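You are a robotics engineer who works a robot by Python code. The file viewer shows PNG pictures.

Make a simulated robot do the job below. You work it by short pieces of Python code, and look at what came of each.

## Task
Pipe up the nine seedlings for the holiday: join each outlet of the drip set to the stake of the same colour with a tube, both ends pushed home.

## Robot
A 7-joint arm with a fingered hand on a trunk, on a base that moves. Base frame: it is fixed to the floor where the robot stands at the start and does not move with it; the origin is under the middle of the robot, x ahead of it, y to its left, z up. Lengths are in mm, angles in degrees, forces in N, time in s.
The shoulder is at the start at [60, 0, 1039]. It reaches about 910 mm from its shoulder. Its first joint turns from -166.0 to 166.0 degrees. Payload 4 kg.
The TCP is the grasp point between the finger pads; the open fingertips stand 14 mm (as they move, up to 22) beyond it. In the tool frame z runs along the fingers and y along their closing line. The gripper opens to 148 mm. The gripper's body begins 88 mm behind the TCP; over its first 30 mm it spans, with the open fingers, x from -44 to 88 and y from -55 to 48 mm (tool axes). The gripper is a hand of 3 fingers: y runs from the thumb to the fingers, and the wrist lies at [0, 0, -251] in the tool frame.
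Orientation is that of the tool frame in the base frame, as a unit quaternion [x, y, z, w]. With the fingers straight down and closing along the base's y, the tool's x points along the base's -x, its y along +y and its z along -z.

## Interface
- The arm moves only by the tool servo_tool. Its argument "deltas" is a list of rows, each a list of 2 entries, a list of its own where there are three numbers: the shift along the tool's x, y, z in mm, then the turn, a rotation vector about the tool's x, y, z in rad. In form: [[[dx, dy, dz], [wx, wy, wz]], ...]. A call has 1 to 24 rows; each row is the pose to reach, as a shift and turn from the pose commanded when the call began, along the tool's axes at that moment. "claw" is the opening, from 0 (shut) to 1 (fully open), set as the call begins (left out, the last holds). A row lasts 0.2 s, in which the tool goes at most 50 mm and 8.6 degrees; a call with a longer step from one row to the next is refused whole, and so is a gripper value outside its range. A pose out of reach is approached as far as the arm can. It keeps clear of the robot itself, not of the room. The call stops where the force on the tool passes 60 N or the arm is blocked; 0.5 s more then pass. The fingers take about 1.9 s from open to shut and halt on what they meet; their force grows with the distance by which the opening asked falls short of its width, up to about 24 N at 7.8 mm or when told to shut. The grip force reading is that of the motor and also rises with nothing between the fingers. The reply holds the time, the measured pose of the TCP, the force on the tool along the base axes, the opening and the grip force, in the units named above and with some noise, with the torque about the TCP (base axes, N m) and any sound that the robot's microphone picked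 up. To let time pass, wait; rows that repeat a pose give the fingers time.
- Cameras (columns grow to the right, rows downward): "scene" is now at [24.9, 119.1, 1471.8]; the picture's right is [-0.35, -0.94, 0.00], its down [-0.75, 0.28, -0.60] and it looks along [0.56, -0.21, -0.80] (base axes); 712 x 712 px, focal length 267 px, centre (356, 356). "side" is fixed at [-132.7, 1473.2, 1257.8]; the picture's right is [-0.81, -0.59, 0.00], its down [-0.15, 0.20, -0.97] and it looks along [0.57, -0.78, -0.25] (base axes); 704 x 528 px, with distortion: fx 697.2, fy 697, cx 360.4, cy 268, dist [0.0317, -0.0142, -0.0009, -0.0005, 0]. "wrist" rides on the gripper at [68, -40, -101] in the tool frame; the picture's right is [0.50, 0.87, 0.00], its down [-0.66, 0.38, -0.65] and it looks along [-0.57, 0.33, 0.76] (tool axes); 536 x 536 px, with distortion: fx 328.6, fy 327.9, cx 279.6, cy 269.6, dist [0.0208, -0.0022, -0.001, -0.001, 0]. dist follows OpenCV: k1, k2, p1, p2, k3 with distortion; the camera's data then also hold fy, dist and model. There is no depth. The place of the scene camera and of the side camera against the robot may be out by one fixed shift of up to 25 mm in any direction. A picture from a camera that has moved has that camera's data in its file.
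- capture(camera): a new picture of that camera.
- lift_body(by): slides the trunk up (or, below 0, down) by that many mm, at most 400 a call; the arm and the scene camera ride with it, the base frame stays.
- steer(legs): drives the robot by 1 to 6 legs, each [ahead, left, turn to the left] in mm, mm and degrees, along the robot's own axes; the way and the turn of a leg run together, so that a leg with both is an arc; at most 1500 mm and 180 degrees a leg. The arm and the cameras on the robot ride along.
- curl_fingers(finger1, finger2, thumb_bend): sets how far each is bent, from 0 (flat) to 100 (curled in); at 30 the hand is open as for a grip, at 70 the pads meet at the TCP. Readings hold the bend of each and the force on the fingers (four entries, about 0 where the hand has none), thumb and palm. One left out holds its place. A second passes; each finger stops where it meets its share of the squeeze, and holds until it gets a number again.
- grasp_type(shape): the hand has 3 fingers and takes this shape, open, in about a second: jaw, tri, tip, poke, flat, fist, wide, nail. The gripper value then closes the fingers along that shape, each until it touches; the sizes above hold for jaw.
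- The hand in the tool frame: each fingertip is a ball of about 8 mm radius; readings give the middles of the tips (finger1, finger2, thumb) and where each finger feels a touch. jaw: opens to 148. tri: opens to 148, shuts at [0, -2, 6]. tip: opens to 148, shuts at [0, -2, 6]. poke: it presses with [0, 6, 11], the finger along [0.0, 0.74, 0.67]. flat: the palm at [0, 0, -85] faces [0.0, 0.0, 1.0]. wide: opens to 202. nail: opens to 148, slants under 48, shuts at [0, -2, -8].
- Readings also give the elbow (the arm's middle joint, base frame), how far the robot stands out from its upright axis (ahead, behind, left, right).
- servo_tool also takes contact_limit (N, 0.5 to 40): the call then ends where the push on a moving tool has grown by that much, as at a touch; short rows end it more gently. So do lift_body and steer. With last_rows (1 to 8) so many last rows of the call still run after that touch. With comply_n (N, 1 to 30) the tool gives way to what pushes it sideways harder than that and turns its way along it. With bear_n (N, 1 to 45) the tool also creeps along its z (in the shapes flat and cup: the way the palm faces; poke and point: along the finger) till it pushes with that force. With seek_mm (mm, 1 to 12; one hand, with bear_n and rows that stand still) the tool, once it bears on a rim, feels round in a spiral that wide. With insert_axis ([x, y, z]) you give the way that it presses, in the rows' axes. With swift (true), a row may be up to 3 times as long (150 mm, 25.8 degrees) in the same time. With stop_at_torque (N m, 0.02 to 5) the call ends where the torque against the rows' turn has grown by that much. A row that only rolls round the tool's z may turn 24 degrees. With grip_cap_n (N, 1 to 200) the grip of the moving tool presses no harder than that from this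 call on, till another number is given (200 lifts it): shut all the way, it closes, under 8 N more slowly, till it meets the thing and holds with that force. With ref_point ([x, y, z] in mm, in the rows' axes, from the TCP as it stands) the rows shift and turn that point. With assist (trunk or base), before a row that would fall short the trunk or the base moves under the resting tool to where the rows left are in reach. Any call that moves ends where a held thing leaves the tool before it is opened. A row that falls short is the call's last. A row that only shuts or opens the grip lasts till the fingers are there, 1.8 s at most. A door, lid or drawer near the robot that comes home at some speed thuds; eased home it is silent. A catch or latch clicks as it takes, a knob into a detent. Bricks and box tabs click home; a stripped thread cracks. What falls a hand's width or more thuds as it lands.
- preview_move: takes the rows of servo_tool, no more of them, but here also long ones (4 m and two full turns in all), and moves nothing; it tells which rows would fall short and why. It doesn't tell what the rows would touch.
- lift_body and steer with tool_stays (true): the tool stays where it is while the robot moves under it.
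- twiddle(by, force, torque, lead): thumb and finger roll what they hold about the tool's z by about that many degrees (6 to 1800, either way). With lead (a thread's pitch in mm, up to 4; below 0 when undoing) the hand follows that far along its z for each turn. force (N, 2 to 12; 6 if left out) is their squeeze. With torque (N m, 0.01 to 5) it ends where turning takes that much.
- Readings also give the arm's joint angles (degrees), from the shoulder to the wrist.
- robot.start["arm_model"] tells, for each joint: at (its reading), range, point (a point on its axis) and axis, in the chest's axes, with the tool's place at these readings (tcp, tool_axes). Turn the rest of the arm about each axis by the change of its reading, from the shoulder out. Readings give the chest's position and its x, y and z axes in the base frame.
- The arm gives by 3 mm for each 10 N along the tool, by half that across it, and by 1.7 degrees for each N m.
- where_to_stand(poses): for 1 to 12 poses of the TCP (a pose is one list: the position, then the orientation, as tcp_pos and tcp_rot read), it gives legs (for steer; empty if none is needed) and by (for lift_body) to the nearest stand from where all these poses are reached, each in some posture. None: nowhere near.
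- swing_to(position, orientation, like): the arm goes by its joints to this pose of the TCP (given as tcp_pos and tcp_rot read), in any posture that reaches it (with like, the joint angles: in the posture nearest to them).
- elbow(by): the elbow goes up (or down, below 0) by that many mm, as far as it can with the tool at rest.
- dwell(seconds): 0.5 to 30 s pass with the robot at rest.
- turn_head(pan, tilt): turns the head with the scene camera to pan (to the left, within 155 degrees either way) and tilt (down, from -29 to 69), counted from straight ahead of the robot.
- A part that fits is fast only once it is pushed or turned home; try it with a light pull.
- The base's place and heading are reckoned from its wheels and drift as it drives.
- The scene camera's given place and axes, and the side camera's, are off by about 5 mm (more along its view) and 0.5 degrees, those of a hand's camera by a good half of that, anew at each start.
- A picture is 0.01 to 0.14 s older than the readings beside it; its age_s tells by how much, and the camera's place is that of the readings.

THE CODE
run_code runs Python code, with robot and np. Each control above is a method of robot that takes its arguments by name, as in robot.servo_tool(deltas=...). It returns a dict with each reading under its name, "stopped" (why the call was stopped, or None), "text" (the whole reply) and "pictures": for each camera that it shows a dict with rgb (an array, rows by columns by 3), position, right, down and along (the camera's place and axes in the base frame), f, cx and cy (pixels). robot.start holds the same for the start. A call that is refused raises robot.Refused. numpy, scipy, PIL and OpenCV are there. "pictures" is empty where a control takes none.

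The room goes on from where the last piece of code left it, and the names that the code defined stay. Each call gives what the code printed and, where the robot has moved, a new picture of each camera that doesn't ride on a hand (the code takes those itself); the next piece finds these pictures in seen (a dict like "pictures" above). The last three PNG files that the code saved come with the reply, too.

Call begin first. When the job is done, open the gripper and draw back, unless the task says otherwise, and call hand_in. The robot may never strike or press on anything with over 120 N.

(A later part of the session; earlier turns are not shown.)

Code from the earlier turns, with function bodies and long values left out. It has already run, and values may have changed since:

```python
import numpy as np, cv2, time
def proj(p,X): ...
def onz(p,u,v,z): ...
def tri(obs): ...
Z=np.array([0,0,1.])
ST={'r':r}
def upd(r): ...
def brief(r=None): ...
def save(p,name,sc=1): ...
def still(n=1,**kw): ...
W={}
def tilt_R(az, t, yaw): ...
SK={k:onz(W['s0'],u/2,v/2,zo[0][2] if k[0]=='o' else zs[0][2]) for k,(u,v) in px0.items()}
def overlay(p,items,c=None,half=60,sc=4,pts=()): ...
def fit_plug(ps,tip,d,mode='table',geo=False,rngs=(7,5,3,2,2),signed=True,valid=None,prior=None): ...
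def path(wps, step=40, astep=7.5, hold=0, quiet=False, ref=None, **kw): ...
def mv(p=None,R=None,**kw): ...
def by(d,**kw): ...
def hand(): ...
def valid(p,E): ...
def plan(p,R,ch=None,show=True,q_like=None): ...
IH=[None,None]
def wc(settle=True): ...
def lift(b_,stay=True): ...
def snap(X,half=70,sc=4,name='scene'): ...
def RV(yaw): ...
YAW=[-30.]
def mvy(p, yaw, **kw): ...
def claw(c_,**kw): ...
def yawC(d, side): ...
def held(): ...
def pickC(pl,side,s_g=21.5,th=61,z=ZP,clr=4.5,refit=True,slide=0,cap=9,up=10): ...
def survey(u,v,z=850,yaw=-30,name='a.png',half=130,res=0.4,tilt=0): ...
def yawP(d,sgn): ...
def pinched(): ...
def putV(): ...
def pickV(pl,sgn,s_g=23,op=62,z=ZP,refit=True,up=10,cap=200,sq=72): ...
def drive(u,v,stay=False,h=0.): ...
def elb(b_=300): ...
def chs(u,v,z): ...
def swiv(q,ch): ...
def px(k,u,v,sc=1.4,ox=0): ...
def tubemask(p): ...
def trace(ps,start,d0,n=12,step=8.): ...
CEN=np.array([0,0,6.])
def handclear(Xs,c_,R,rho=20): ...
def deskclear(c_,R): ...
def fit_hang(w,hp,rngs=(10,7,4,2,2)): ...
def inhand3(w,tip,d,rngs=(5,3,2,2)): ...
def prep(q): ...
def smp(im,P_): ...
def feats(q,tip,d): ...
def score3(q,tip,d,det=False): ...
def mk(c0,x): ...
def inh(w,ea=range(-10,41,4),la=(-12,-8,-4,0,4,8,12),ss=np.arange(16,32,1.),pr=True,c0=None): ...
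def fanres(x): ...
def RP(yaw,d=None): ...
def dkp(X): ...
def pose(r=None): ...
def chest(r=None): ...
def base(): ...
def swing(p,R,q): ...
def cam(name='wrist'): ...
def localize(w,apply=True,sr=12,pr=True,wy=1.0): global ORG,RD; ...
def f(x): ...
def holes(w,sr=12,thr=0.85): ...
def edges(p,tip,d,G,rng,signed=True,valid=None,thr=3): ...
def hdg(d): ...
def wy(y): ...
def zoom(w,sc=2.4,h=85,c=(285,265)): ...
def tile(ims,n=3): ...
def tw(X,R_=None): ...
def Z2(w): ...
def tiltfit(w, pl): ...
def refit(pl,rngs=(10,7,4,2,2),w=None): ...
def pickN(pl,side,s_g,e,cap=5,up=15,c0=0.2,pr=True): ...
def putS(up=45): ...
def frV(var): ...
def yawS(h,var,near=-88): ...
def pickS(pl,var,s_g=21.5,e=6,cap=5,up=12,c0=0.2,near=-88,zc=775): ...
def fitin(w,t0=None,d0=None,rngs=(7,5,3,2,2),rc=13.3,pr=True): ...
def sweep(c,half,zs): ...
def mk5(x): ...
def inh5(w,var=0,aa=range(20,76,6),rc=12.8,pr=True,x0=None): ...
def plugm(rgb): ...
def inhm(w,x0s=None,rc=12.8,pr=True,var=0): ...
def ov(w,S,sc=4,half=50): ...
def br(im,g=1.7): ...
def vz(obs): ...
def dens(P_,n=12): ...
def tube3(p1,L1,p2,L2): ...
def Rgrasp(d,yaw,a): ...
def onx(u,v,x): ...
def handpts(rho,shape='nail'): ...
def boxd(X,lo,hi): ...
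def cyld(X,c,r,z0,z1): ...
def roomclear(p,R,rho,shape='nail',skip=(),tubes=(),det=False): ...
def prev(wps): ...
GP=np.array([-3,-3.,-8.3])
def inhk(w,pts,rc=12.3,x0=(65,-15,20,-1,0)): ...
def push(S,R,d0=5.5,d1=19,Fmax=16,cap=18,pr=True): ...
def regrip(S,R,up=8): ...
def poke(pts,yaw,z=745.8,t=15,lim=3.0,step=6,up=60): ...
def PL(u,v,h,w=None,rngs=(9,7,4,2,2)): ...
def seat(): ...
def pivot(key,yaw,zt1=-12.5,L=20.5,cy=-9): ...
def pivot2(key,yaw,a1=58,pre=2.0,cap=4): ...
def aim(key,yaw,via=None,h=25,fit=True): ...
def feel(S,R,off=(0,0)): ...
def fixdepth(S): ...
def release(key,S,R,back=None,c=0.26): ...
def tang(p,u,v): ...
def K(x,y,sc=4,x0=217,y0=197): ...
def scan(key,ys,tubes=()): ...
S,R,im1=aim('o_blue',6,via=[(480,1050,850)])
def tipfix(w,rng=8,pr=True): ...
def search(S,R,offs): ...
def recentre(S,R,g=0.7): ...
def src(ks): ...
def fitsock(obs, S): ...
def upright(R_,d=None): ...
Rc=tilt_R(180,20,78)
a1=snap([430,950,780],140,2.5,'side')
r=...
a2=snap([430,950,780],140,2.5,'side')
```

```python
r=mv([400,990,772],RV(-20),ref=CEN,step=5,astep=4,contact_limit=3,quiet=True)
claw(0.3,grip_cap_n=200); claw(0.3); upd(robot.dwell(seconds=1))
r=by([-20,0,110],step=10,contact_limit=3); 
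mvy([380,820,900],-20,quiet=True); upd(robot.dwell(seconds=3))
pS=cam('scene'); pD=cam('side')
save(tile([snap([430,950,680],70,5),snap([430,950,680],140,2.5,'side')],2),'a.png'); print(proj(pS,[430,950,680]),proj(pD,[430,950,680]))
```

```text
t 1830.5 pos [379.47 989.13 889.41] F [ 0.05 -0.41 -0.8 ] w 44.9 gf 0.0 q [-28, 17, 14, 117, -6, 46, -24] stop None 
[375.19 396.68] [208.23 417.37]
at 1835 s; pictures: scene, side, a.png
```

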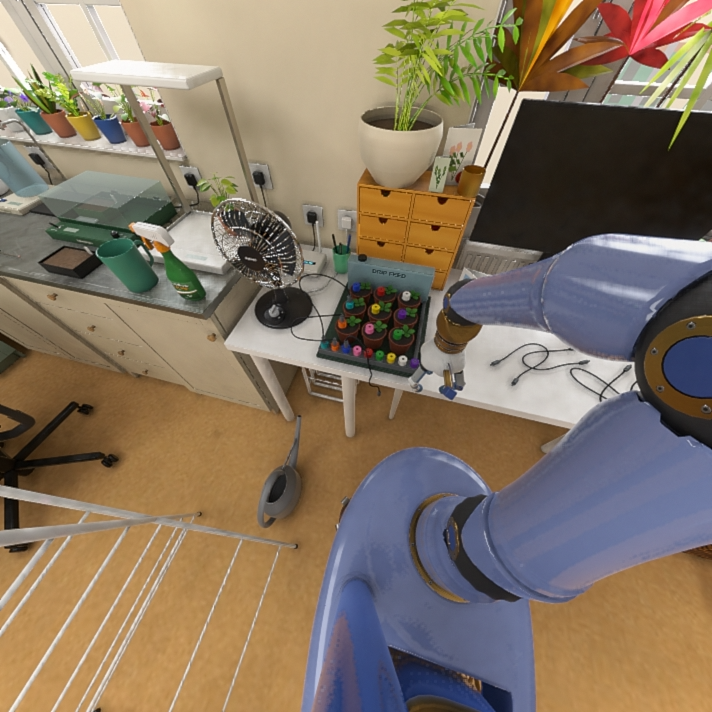

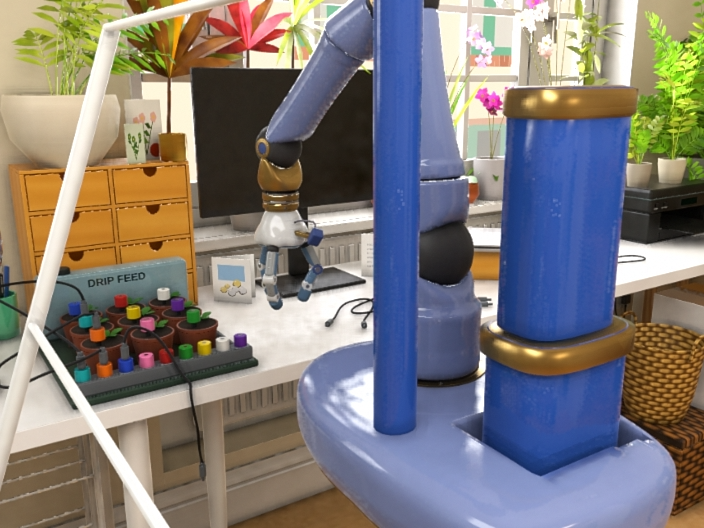

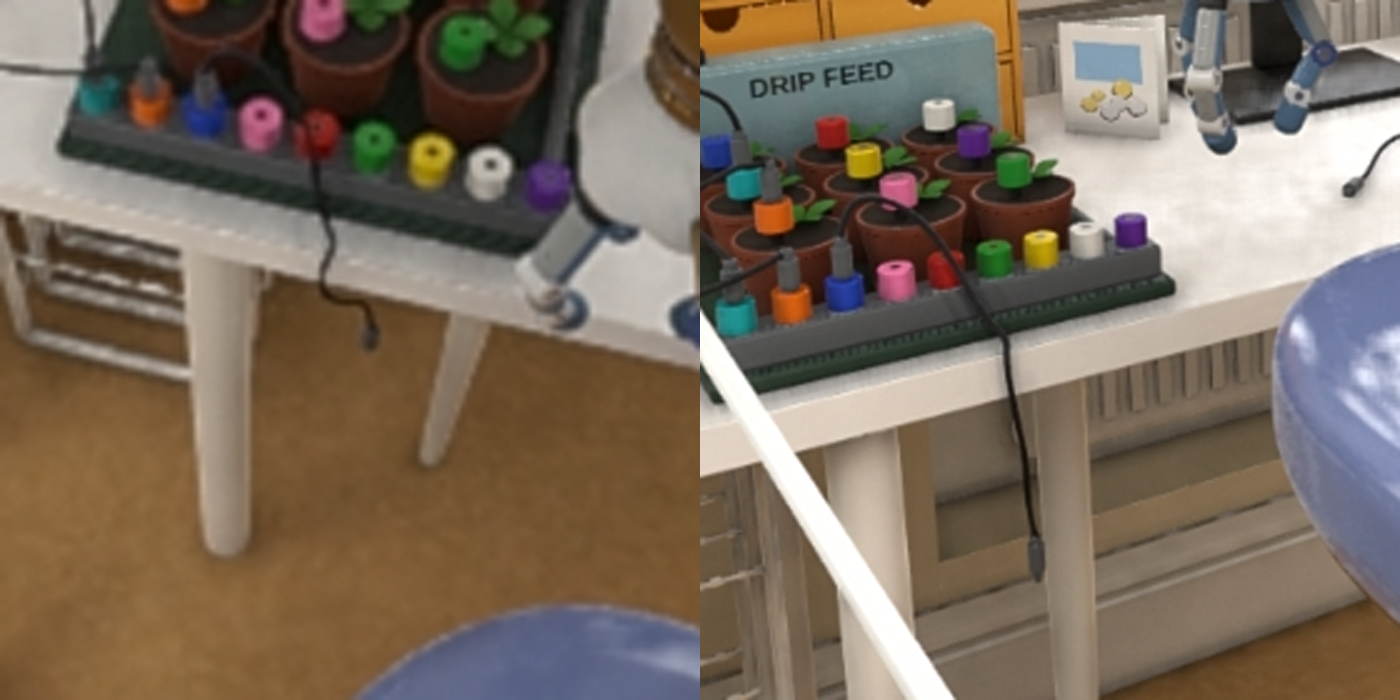

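```python
X,e=tri([(pS,379,393),(pD,202.8,471)]); print(X,e)
for k in ('o_purple','o_blue','s_green'): print(k,proj(pS,SK[k]),proj(pD,SK[k]))
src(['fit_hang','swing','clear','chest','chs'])
print(base(), ST['r'].keys())
```

```text
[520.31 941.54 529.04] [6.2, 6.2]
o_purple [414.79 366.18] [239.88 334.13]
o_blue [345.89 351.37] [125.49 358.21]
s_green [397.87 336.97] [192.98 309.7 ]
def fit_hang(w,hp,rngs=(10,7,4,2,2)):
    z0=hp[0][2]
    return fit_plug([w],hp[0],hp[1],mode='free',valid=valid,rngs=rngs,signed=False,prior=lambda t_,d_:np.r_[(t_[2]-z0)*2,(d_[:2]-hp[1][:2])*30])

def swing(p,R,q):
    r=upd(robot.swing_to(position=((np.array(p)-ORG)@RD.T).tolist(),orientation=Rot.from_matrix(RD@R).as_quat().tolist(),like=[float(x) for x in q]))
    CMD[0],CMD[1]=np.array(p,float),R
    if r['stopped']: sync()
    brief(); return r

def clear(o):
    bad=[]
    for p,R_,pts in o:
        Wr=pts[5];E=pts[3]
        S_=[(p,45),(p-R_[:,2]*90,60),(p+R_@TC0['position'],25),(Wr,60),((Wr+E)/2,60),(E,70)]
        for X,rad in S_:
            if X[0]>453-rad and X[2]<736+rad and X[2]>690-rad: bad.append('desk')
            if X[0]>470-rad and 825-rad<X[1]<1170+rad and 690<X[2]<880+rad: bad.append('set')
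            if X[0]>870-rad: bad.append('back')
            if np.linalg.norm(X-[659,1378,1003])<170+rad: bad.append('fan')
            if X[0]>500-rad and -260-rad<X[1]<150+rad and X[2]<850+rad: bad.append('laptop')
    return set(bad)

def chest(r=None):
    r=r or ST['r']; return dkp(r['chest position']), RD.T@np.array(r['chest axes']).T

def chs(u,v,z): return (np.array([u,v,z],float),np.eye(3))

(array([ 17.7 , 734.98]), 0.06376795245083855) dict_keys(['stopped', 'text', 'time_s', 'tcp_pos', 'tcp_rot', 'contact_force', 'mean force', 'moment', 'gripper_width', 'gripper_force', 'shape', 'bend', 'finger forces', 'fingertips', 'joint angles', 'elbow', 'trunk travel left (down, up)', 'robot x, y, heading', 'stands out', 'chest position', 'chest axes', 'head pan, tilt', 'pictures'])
at 1835 s; pictures: none, as the robot has not moved
```

```python
X,e=tri([(pS,379,397),(pD,202.8,469.5)]); print(X,e)
upd(robot.grasp_type(shape='nail')); claw(0.6)
mvy([350,930,860],15,quiet=True)
drive(-10,720,stay=True)
lift(-250)
Rg=Rgrasp(-Z,15,38); print(Rg[:,2])
p1=np.array([385,915,600.]); plan(p1,Rg)
prev([([340,930,720],RV(15)),([350,915,660],tilt_R(195,30,15)),(p1,Rg)])
```

```text
[501.16 942.34 540.72] [0.7, 0.7]
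base (array([ -9.77, 722.84]), 0.16376795245083997) None
t 1845.5 pos [350.06 929.52 861.01] F [ 0.93 -0.17 -0.4 ] w 88.9 gf 0.1 q [-16, 0, 19, 96, 0, 84, -70] stop None 
[ 0.76  0.2  -0.62]
plan [ -35   22   13  147 -133   43   71] err 47.21 elbow [ 177.41  820.04 1072.34]
would fall short: row 3 (row 3: joint 4 at its end (1 is at the shoulder); short by 66.0 mm and 22.0 degrees; the last pose is in reach with the trunk moved by -200.0 mm; with assist the robot looks for a place from which the rows are in reach)
fingertips at the last pose, as now bent (base frame): [[661.0, 745.0, 559.0], [716.0, 739.0, 630.0], [680.0, 665.0, 594.0]]
at 1846 s; pictures: scene, side
```

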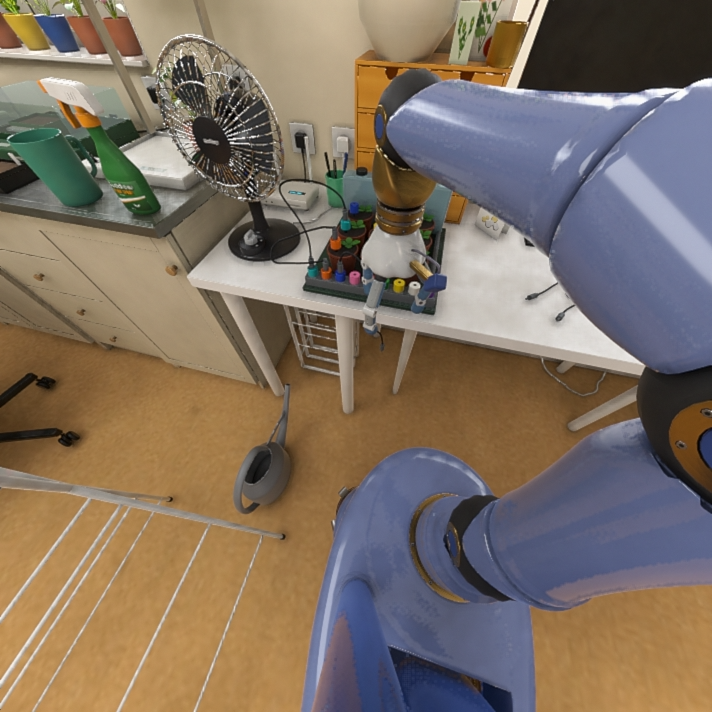

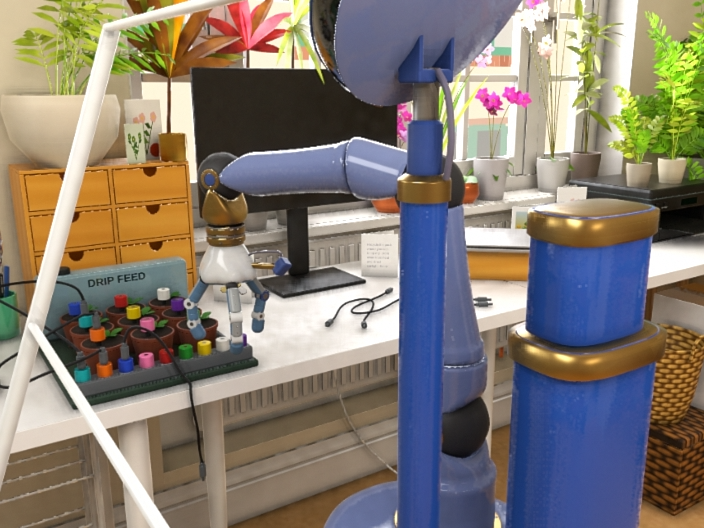

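```python
drive(-140,690,stay=True); brief()
wp=[([340,930,720],RV(15)),([350,915,660],tilt_R(195,30,15)),(np.array([400,915,590.]),Rg)]
r=prev(wp+[([505,943,555],Rg)])
if 'would fall short' not in r['text']:
    r=path(wp,step=25,astep=5); w=wc(); W['h1']=w; save(w,'a.png',1.5)
```

```text
base (array([-140.07,  688.94]), 0.16376795245083997) None
t 1849.4 pos [351.44 929.85 860.41] F [ 0.36 -0.93  0.7 ] w 88.9 gf 0.0 q [-18, 25, 18, 64, -7, 92, -71] stop None 
every row is in reach
fingertips at the last pose, as now bent (base frame): [[782.0, 726.0, 515.0], [837.0, 720.0, 586.0], [801.0, 646.0, 550.0]]
t 1853.3 pos [400.19 915.31 590.41] F [-0.34 -0.78  0.3 ] w 88.9 gf 0.1 q [-85, 56, -63, 131, -26, -37, -20] stop None
at 1854 s; pictures: scene, side, a.png
```

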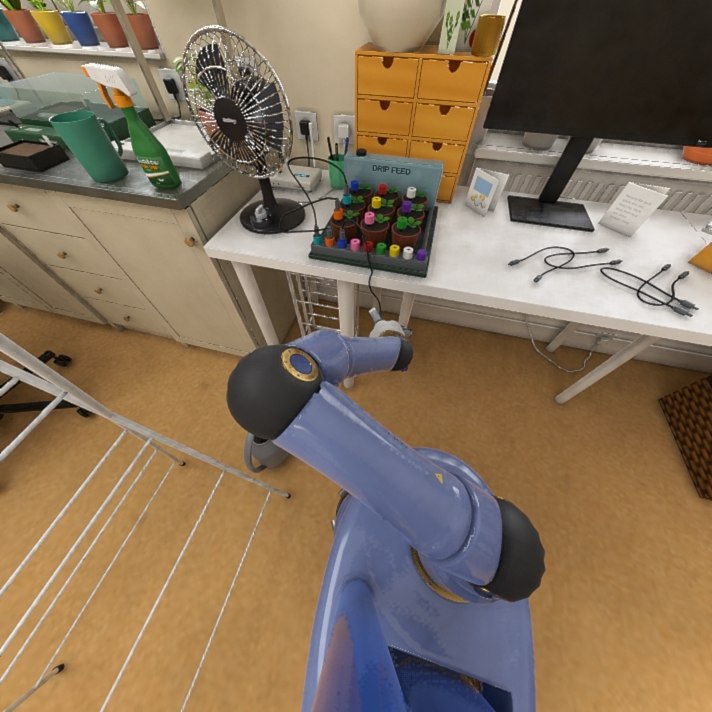

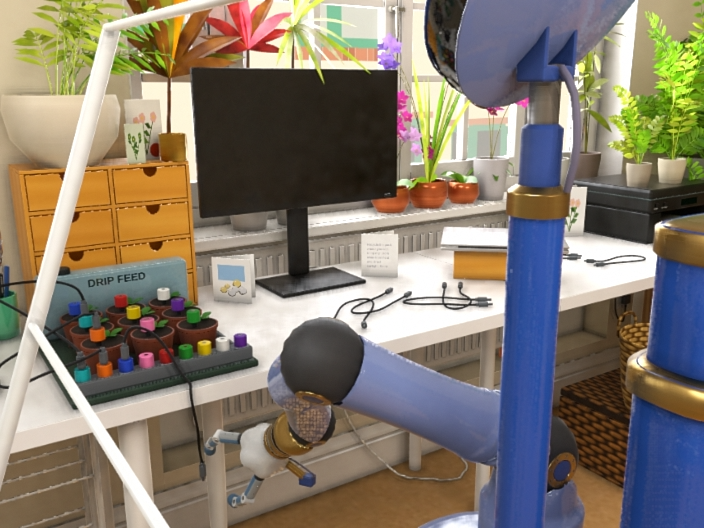

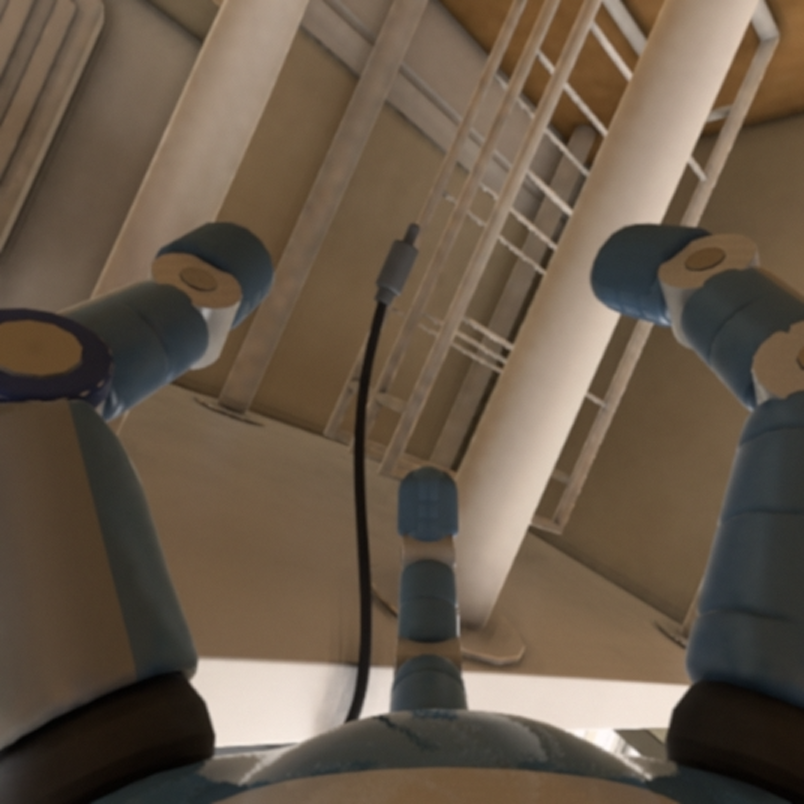

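```python
print('elbow',dkp(ST['r']['elbow'])); elb(120); print('elbow',dkp(ST['r']['elbow']))
w1=wc(); mv([410,860,585],Rg,step=15,quiet=True); w2=wc()
mv([410,940,585],Rg,step=15,quiet=True); w3=wc()
X0=np.array([500,942,522.]); 
o=fit_plug([w1],onz(w1,414/1.5,226/1.5,522),-Z,mode='free',valid=valid,signed=False,rngs=(6,4,3,2,2)); print(o)
save(tile([w1['rgb'],w2['rgb'],w3['rgb']],3),'a.png')
```

```text
elbow [-20.12 971.66 948.11]
t 1855.2 pos [400.57 914.6  589.71] F [-0.18  0.47  0.1 ] w 88.9 gf 0.1 q [-54, 34, -25, 131, 10, -32, -76] stop None 
elbow [  62.15  853.84 1034.11]
(array([512.62, 945.85, 516.2 ]), array([-0.02, -0.02, -1.  ]), array([10.8 , 32.3 , 38.6 ,  2.75,  6.4 ,  4.2 ]), (0.04, [80]))
at 1860 s; pictures: scene, side, a.png
```

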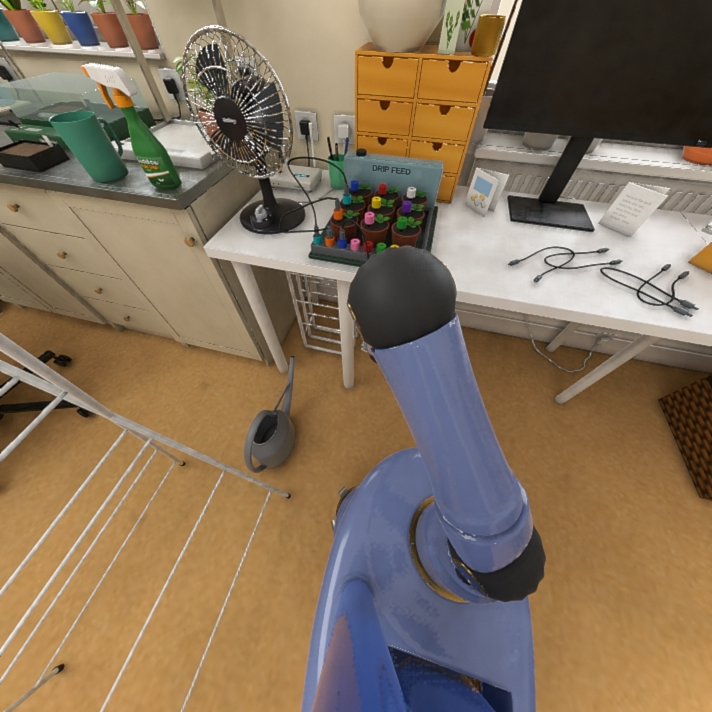

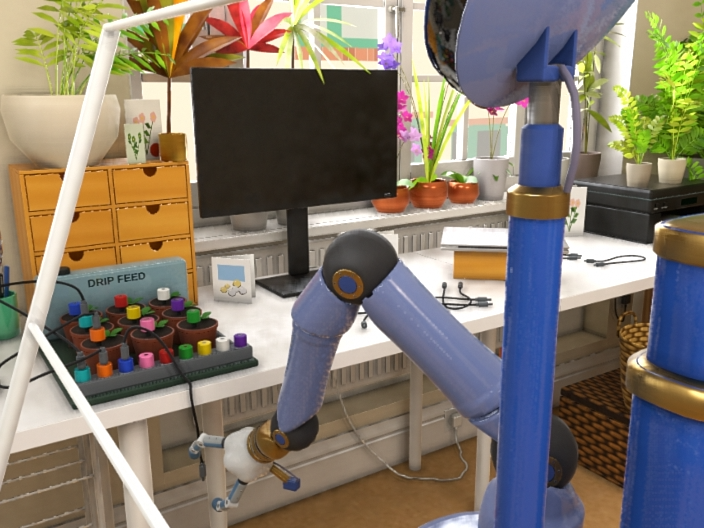

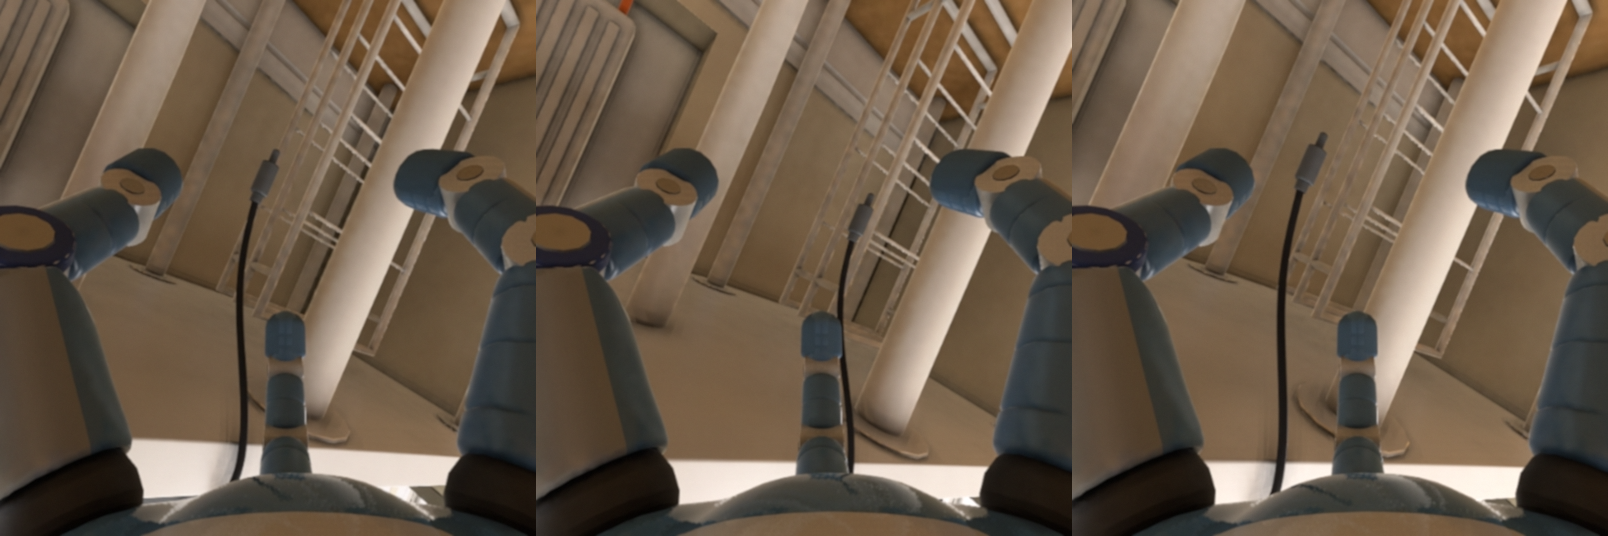

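```python
t0,e=tri([(w1,275,150),(w2,869-536,193),(w3,1324-1072,133)]); b0,e2=tri([(w1,256,201),(w2,853-536,239),(w3,1302-1072,190)]); print(t0,e,b0,e2)
d0=(t0-b0)/np.linalg.norm(t0-b0)
hp=fit_plug([w1,w2,w3],t0,d0,mode='free',valid=valid,signed=False,rngs=(5,3,2,2)); print(hp)
print(tube3(w3,[(226,210),(217,250),(210,300),(209,350),(210,400),(208,450)],w2,[(317,239),(310,265),(307,300),(309,350),(314,400),(315,450),(314,470)]))
save(tile([overlay(w_,[hp[:2]],half=45,sc=4) for w_ in (w1,w2,w3)],3),'a.png')
```

```text
[508.45 943.16 518.05] [0.3, 0.5, 0.7] [504.36 943.56 557.29] [0.3, 0.2, 0.2]
(array([504.14, 941.96, 519.39]), array([ 0., -0., -1.]), array([10.8 , 32.3 , 38.6 ,  2.75,  6.4 ,  4.2 ]), (0.25, [82, 73, 94]))
[[506.15 947.38 569.14   0.8 ]
 [496.55 948.68 595.13   0.6 ]
 [476.41 948.5  623.46   0.8 ]
 [462.69 953.49 647.28   1.2 ]
 [454.21 961.44 669.69   0.6 ]
 [445.43 967.22 692.13   0.  ]]
at 1860 s; pictures: a.png
```

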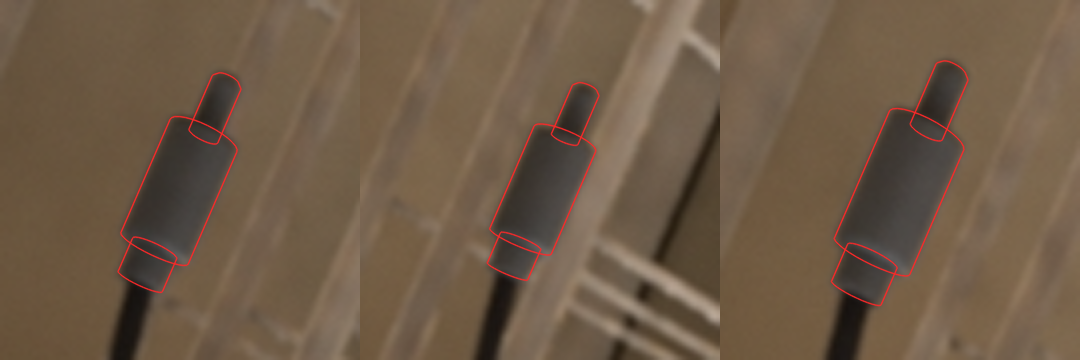

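```python
Rg=Rgrasp(-Z,-3,36); YAW[0]=-3
def near(hp,back,c=None,dy=-4):
    g=hp[0]-29*hp[1]; kw={} if c is None else dict(claw=c)
    return mv(g-back*Rg[:,2],Rg,ref=GP+[0,dy,0],step=10,astep=4,contact_limit=3,quiet=True,**kw)
near(hp,75,0.3); near(hp,35); upd(robot.dwell(seconds=1)); w=wc(); h2=fit_hang(w,hp); print(h2[0]-hp[0],h2[1],h2[3]); i1=overlay(w,[h2[:2]],half=80,sc=3)
near(h2,12); upd(robot.dwell(seconds=1)); w=wc(); h3=fit_hang(w,h2); print(h3[0]-h2[0],h3[1],h3[3]); i2=overlay(w,[h3[:2]],half=80,sc=3)
save(br(tile([i1,i2],2),1.3),'a.png'); save(w,'b.png',1.3); brief()
```

```text
[ 2.44 -0.86 -0.75] [-0. -0. -1.] (0.15, [132])
[-1.29 -0.74  1.38] [-0.02 -0.01 -1.  ] (0.17, [154])
t 1868.2 pos [502.64 949.05 546.91] F [0.75 0.29 0.1 ] w 46.6 gf 0.0 q [-66, 59, -40, 102, 46, -12, -82] stop None
at 1868 s; pictures: scene, side, a.png, b.png
```

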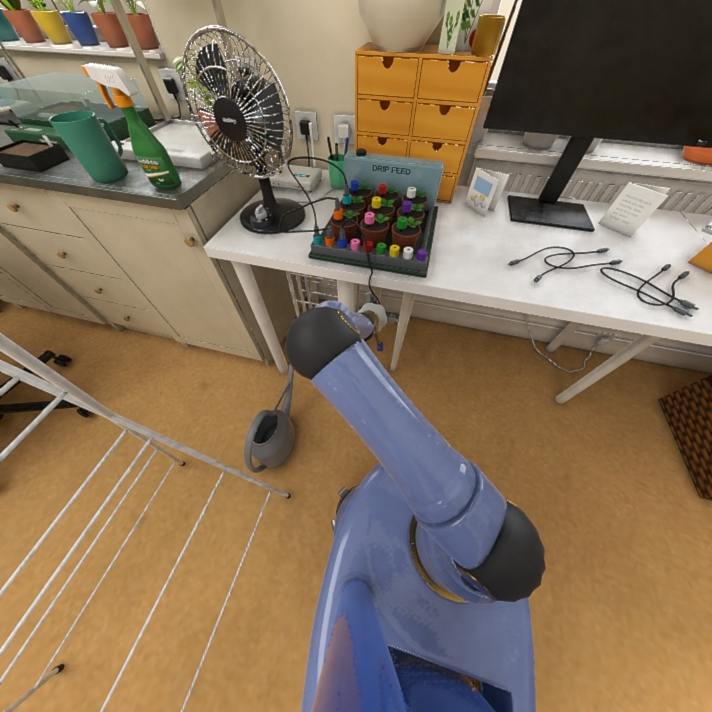

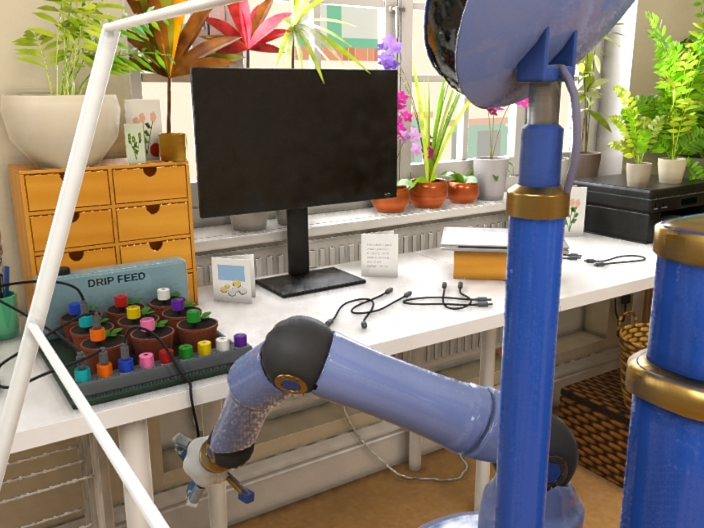

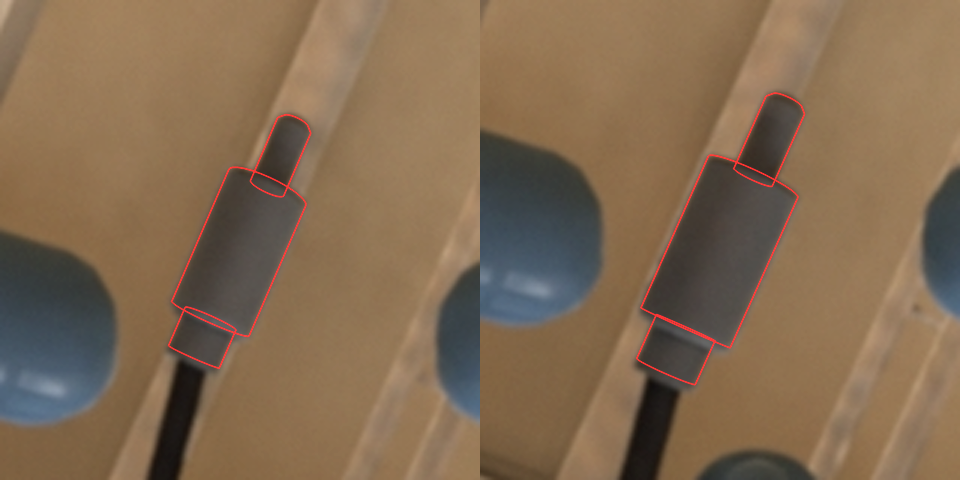

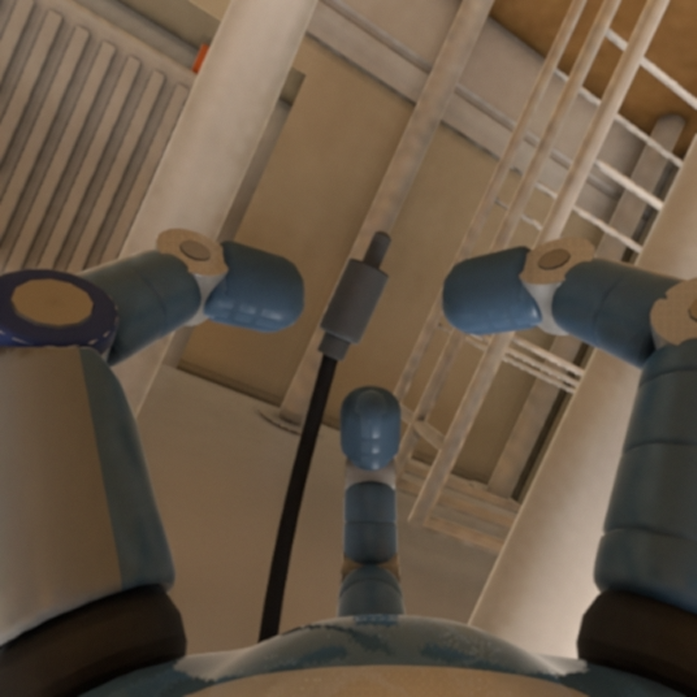

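```python
h3=(h3[0]+[0,0,0.7],-Z)
near(h3,0,0.2,dy=-1.5); upd(robot.dwell(seconds=1)); z0=zoom(wc(),2.4,85,(285,255))
still(8,claw=0,grip_cap_n=5); hand(); z1=zoom(wc(),2.4,85,(285,255))
still(5,claw=0,grip_cap_n=10); hand(); w=wc(); z2=zoom(w,2.4,85,(285,255))
save(br(tile([z0,z1,z2],3),1.3),'a.png'); save(br(zoom(w,4,68),1.4),'b.png')
```

```text
tips [[11.7, 7.8, -8.2], [-10.1, 6.2, -9.4], [0.0, -14.0, -8.5]] ff [3.1, 1.1, 0.0, 0.0, 3.5, 0.1] gf 3.4 touch [[10.0, 2.5, -6.2], [-3.8, 1.8, -9.8], [0.6, -7.8, -9.1]] F [-0.98  0.58  0.6 ]
  tips [[11.7, 7.8, -8.2], [-8.2, 6.0, -9.2], [-0.2, -13.1, -7.5]] ff [5.8, 3.3, 0.1, 0.0, 6.2, 0.1] gf 7.0 touch [[10.1, 2.4, -5.4], [-4.3, 3.3, -10.8], [1.9, -8.6, -8.6]] F [ 0.51 -0.77 -0.6 ]
at 1875 s; pictures: scene, side, a.png, b.png
```

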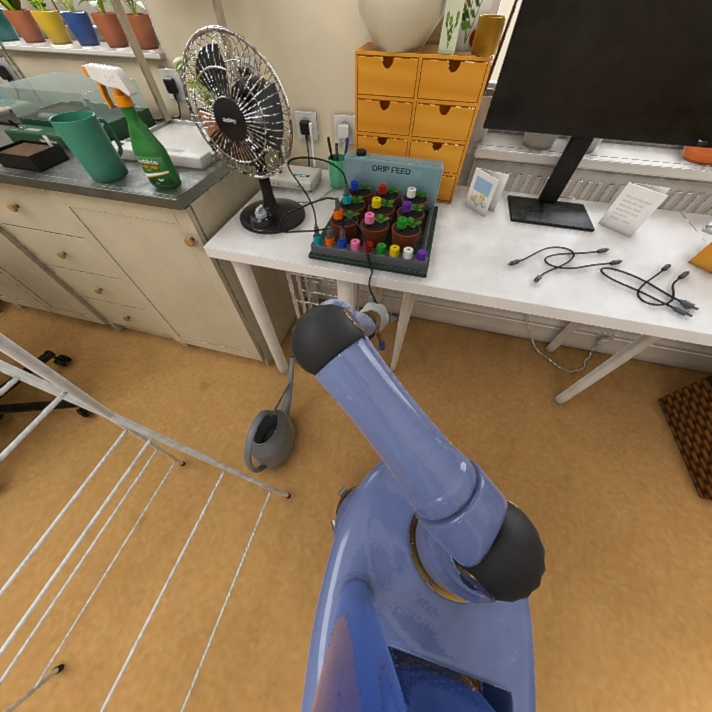

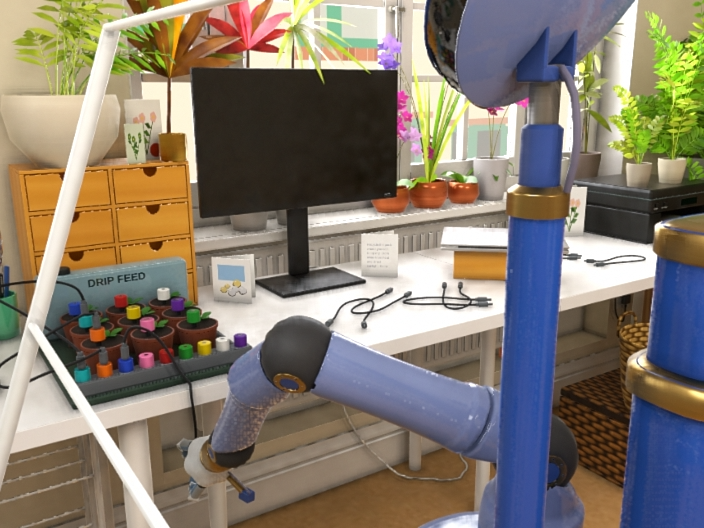

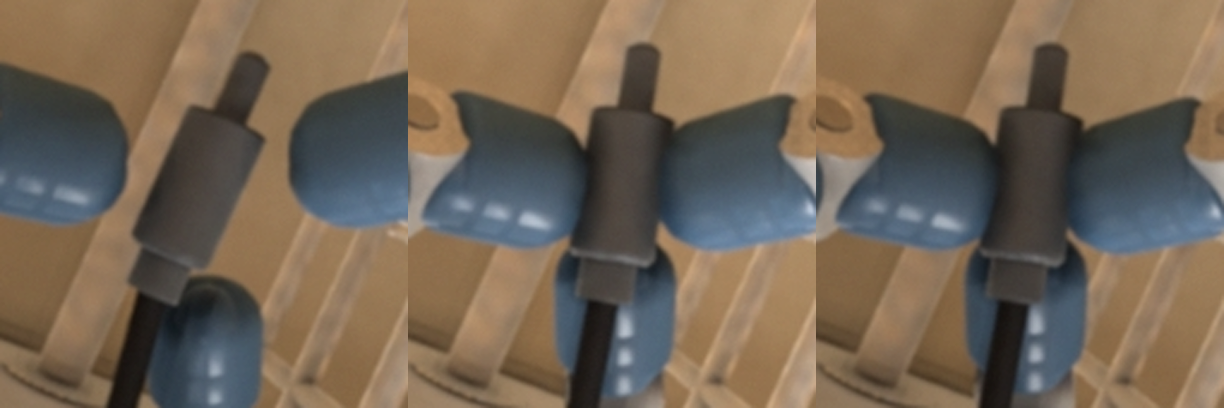

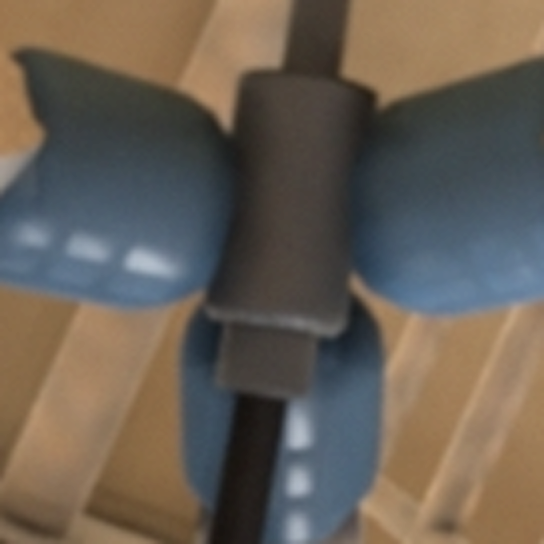

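```python
def K2(x,y): return ((x+0.5)/2.4-0.5+200,(y+0.5)/2.4-0.5+170)
im=inhk(w,[(0.5,K2(1051-816,48)),(10.8,K(310,82)),(32.3,K(277,320)),(38.6,K(264,392))],rc=12.8,x0=(45,-15,28,-1,0))
im2=fitin(w,IH[0],IH[1],rngs=(4,3,2,2)); print(IH)
still(4,claw=0,grip_cap_n=12); hand()
r=path([([420,950,580],Rg),([370,960,680],tilt_R(180,35,0)),([365,975,800],tilt_R(180,25,0))],step=15,astep=4); hand()
w=wc(); save(tile([br(im,1.3),br(zoom(w,4,68,(285,255)),1.3)],2),'a.png')
```

```text
inhand tip [22.27 -8.63  7.72] d [ 0.66 -0.22  0.72] x [ 45.98 -18.8   28.25  -0.99  -5.89] res [ 0.2 -0.2 -0.2  0.2 -0.3  0.1  0.4 -0.1 -0.7  0.2 -0.7] s [22.1 35.5 24.7]
inhand tip [21.37 -8.06  8.4 ] d [ 0.67 -0.22  0.71] a 45.6 s [21.7 35.3 24.6] r [12.2 11.7 11.7] (0.22, [85])
[array([21.37, -8.06,  8.4 ]), array([ 0.67, -0.22,  0.71])]
  tips [[11.4, 7.9, -8.9], [-9.2, 4.9, -9.1], [0.1, -12.2, -9.5]] ff [6.9, 3.8, 0.1, 0.0, 7.4, 0.0] gf 8.7 touch [[8.7, 3.2, -7.2], [-3.9, 2.1, -9.9], [1.5, -7.6, -9.5]] F [ 0.01 -0.85 -0.7 ]
t 1881.3 pos [364.13 972.61 802.01] F [ 0.06  0.13 -0.4 ] w 10.0 gf 8.4 q [-95, 38, -83, 92, 34, 60, -80] stop None 
  tips [[10.7, 8.0, -7.9], [-8.1, 5.1, -10.4], [-0.5, -12.7, -7.8]] ff [7.3, 4.5, 0.0, 0.0, 7.8, 0.0] gf 8.4 touch [[9.3, 2.4, -8.4], [-3.0, 2.4, -11.0], [2.3, -8.7, -9.1]] F [ 0.06  0.13 -0.4 ]
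at 1882 s; pictures: scene, side, a.png
```

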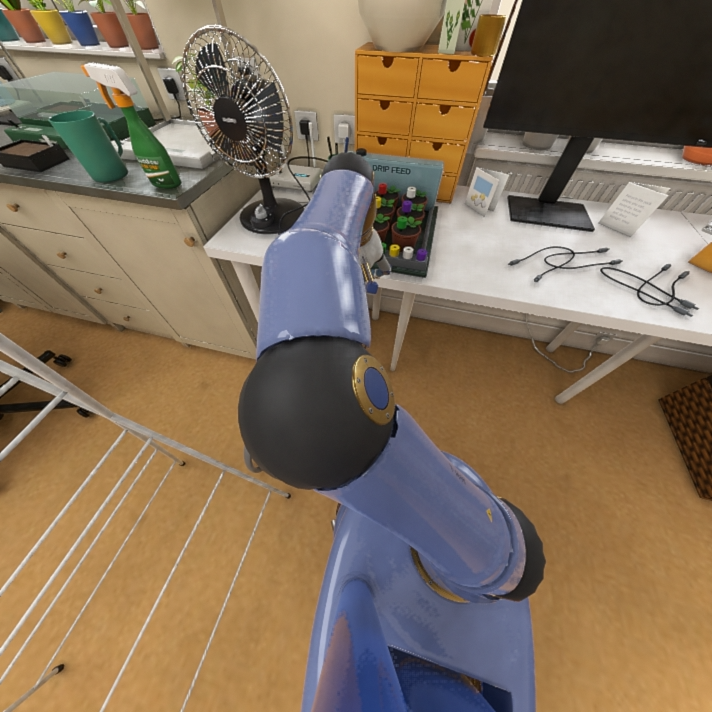

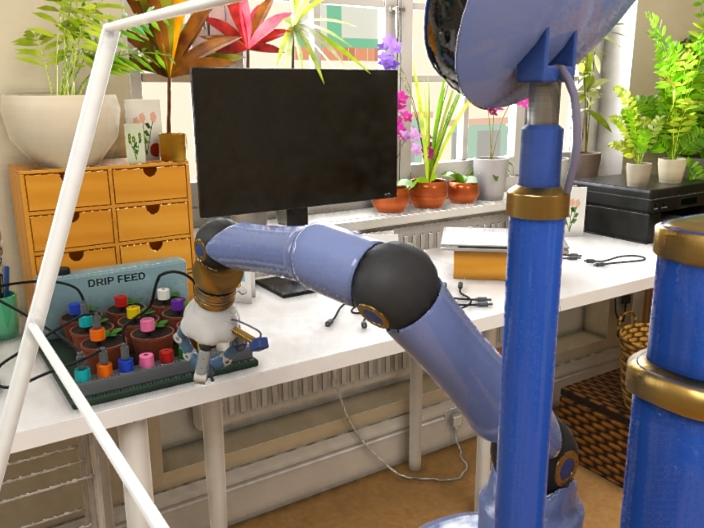

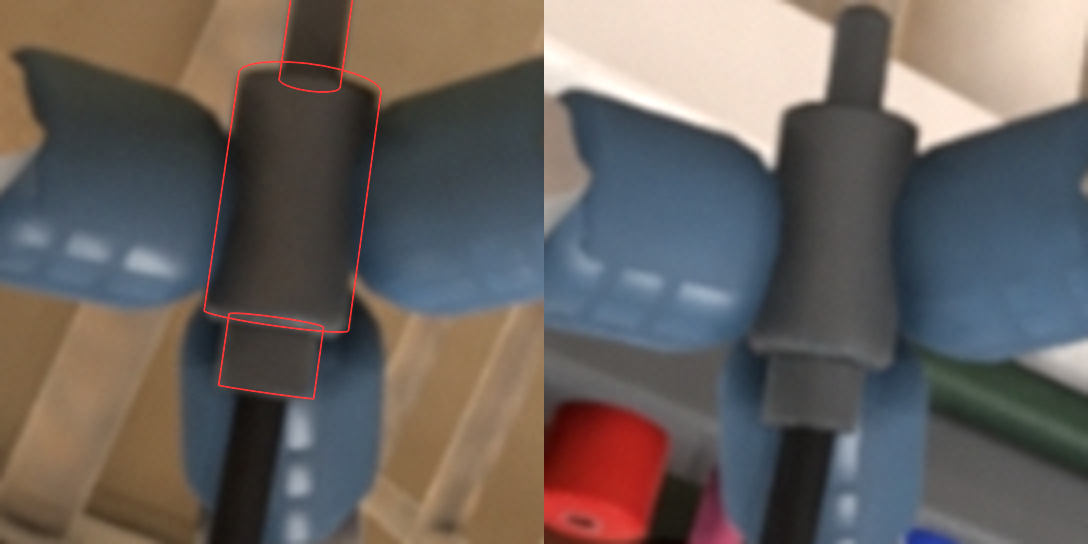

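```python
mv([375,985,880],tilt_R(180,15,10),step=15,astep=4,quiet=True); YAW[0]=10
elb(150); lift(250); drive(60,770,stay=True); hand(); elb(100)
w=wc(); localize(w,sr=16); w=wc(); localize(w); fitin(w,IH[0],IH[1],rngs=(4,3,2,2))
scan('s_blue',range(-120,121,15))
save(tile([br(ov(w,S,4,68),1.3)],1),'a.png')
```

```text
t 1884.8 pos [374.62 983.69 879.81] F [ 0.53  0.85 -0.2 ] w 9.7 gf 8.7 q [-52, 24, -24, 64, 2, 80, -68] stop None 
t 1889.0 pos [373.69 983.33 878.11] F [ 0.84  0.33 -0.4 ] w 9.6 gf 8.7 q [-52, 33, -19, 96, 2, 40, -66] stop None 
base (array([ 56.42, 766.66]), 0.5637679524508385) None
  tips [[10.7, 8.5, -9.5], [-6.8, 3.9, -10.0], [-0.2, -13.6, -7.5]] ff [7.5, 3.9, 0.1, 0.0, 8.0, 0.1] gf 8.6 touch [[9.7, 3.1, -7.9], [-2.0, 1.1, -12.2], [2.1, -7.5, -9.4]] F [ 0.16 -0.69 -1.  ]
t 1895.0 pos [368.18 986.43 879.71] F [-0.71 -0.38 -0.5 ] w 9.6 gf 7.8 q [-73, 4, -24, 138, -19, 29, -35] stop None 
loc n 3 shift [ 2.35 -1.21  0.34  0.01] res 0.16
loc n 3 shift [-0.14 -0.08  0.11  0.01] res 0.18
inhand tip [16.34 -5.64 17.39] d [ 0.53 -0.19  0.82] a 55.6 s [27.8 36.7 27.9] r [13.4  5.3 13.4] (0.08, [59])
[(-120, -8.1, 'fan', 43, -8.1), (-105, -28.1, 'fan', 43, -28.1), (-90, -33.6, 'fan', 43, -33.6), (-75, -22.9, 'fan', 43, -22.9), (-60, 0.7, 'fan', 43, 0.7), (-45, 21.6, 'plugs_teal', 36, 19.4), (-30, 18.3, 'plugs_teal', 52, 18.3), (-15, 22.6, 'plugs_teal', 52, 20.4), (0, 11.5, 'plugs_teal', 10, 9.1), (15, 6.5, 'plugs_teal', 9, -1.7), (30, 10.5, 'plugs_teal', 8, 0.9), (45, 20.8, 'tank', 34, 16.7), (60, 7.9, 'tank', 34, 2.4), (75, -1.8, 'tank', 34, -8.4), (90, -7.8, 'tank', 34, -15.1), (105, -10.2, 'tank', 52, -17.0), (120, -10.2, 'tank', 52, -14.1)]
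at 1896 s; pictures: scene, side, a.png
```

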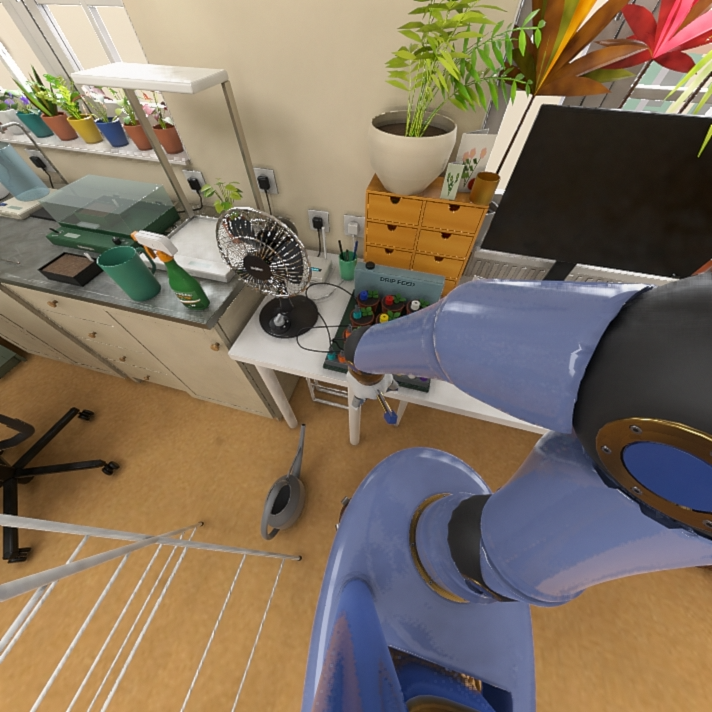

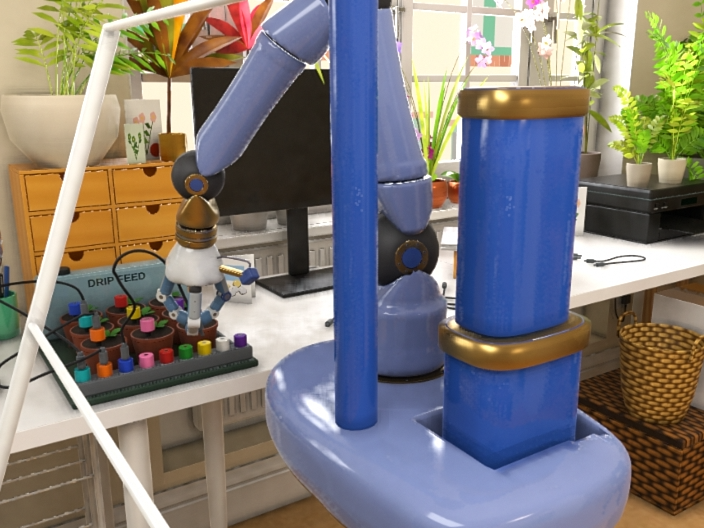

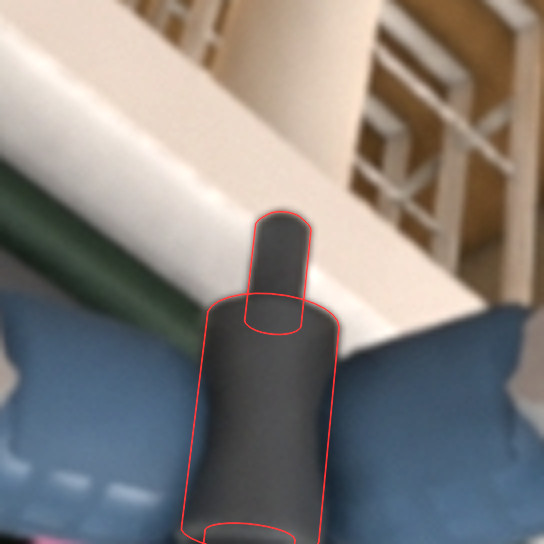

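```python
w=wc(); hand(); save(br(zoom(w,6,68,(285,255)),1.5),'a.png'); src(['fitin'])
```

```text
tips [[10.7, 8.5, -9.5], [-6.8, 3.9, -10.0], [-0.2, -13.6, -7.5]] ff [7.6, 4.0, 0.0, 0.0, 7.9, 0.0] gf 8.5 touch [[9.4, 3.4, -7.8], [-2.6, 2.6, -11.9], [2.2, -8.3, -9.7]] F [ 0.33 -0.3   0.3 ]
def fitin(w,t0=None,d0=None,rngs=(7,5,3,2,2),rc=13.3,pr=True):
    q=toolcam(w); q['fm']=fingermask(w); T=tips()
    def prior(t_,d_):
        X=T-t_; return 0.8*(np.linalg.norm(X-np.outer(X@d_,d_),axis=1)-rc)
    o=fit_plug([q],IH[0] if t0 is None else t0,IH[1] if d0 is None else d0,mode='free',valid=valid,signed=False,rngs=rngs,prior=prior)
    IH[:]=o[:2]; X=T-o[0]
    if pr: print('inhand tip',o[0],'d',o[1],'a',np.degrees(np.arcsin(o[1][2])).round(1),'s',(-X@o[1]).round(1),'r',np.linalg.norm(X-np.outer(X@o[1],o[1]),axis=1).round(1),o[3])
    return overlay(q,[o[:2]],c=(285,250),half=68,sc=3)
at 1897 s; pictures: scene, side, a.png
```

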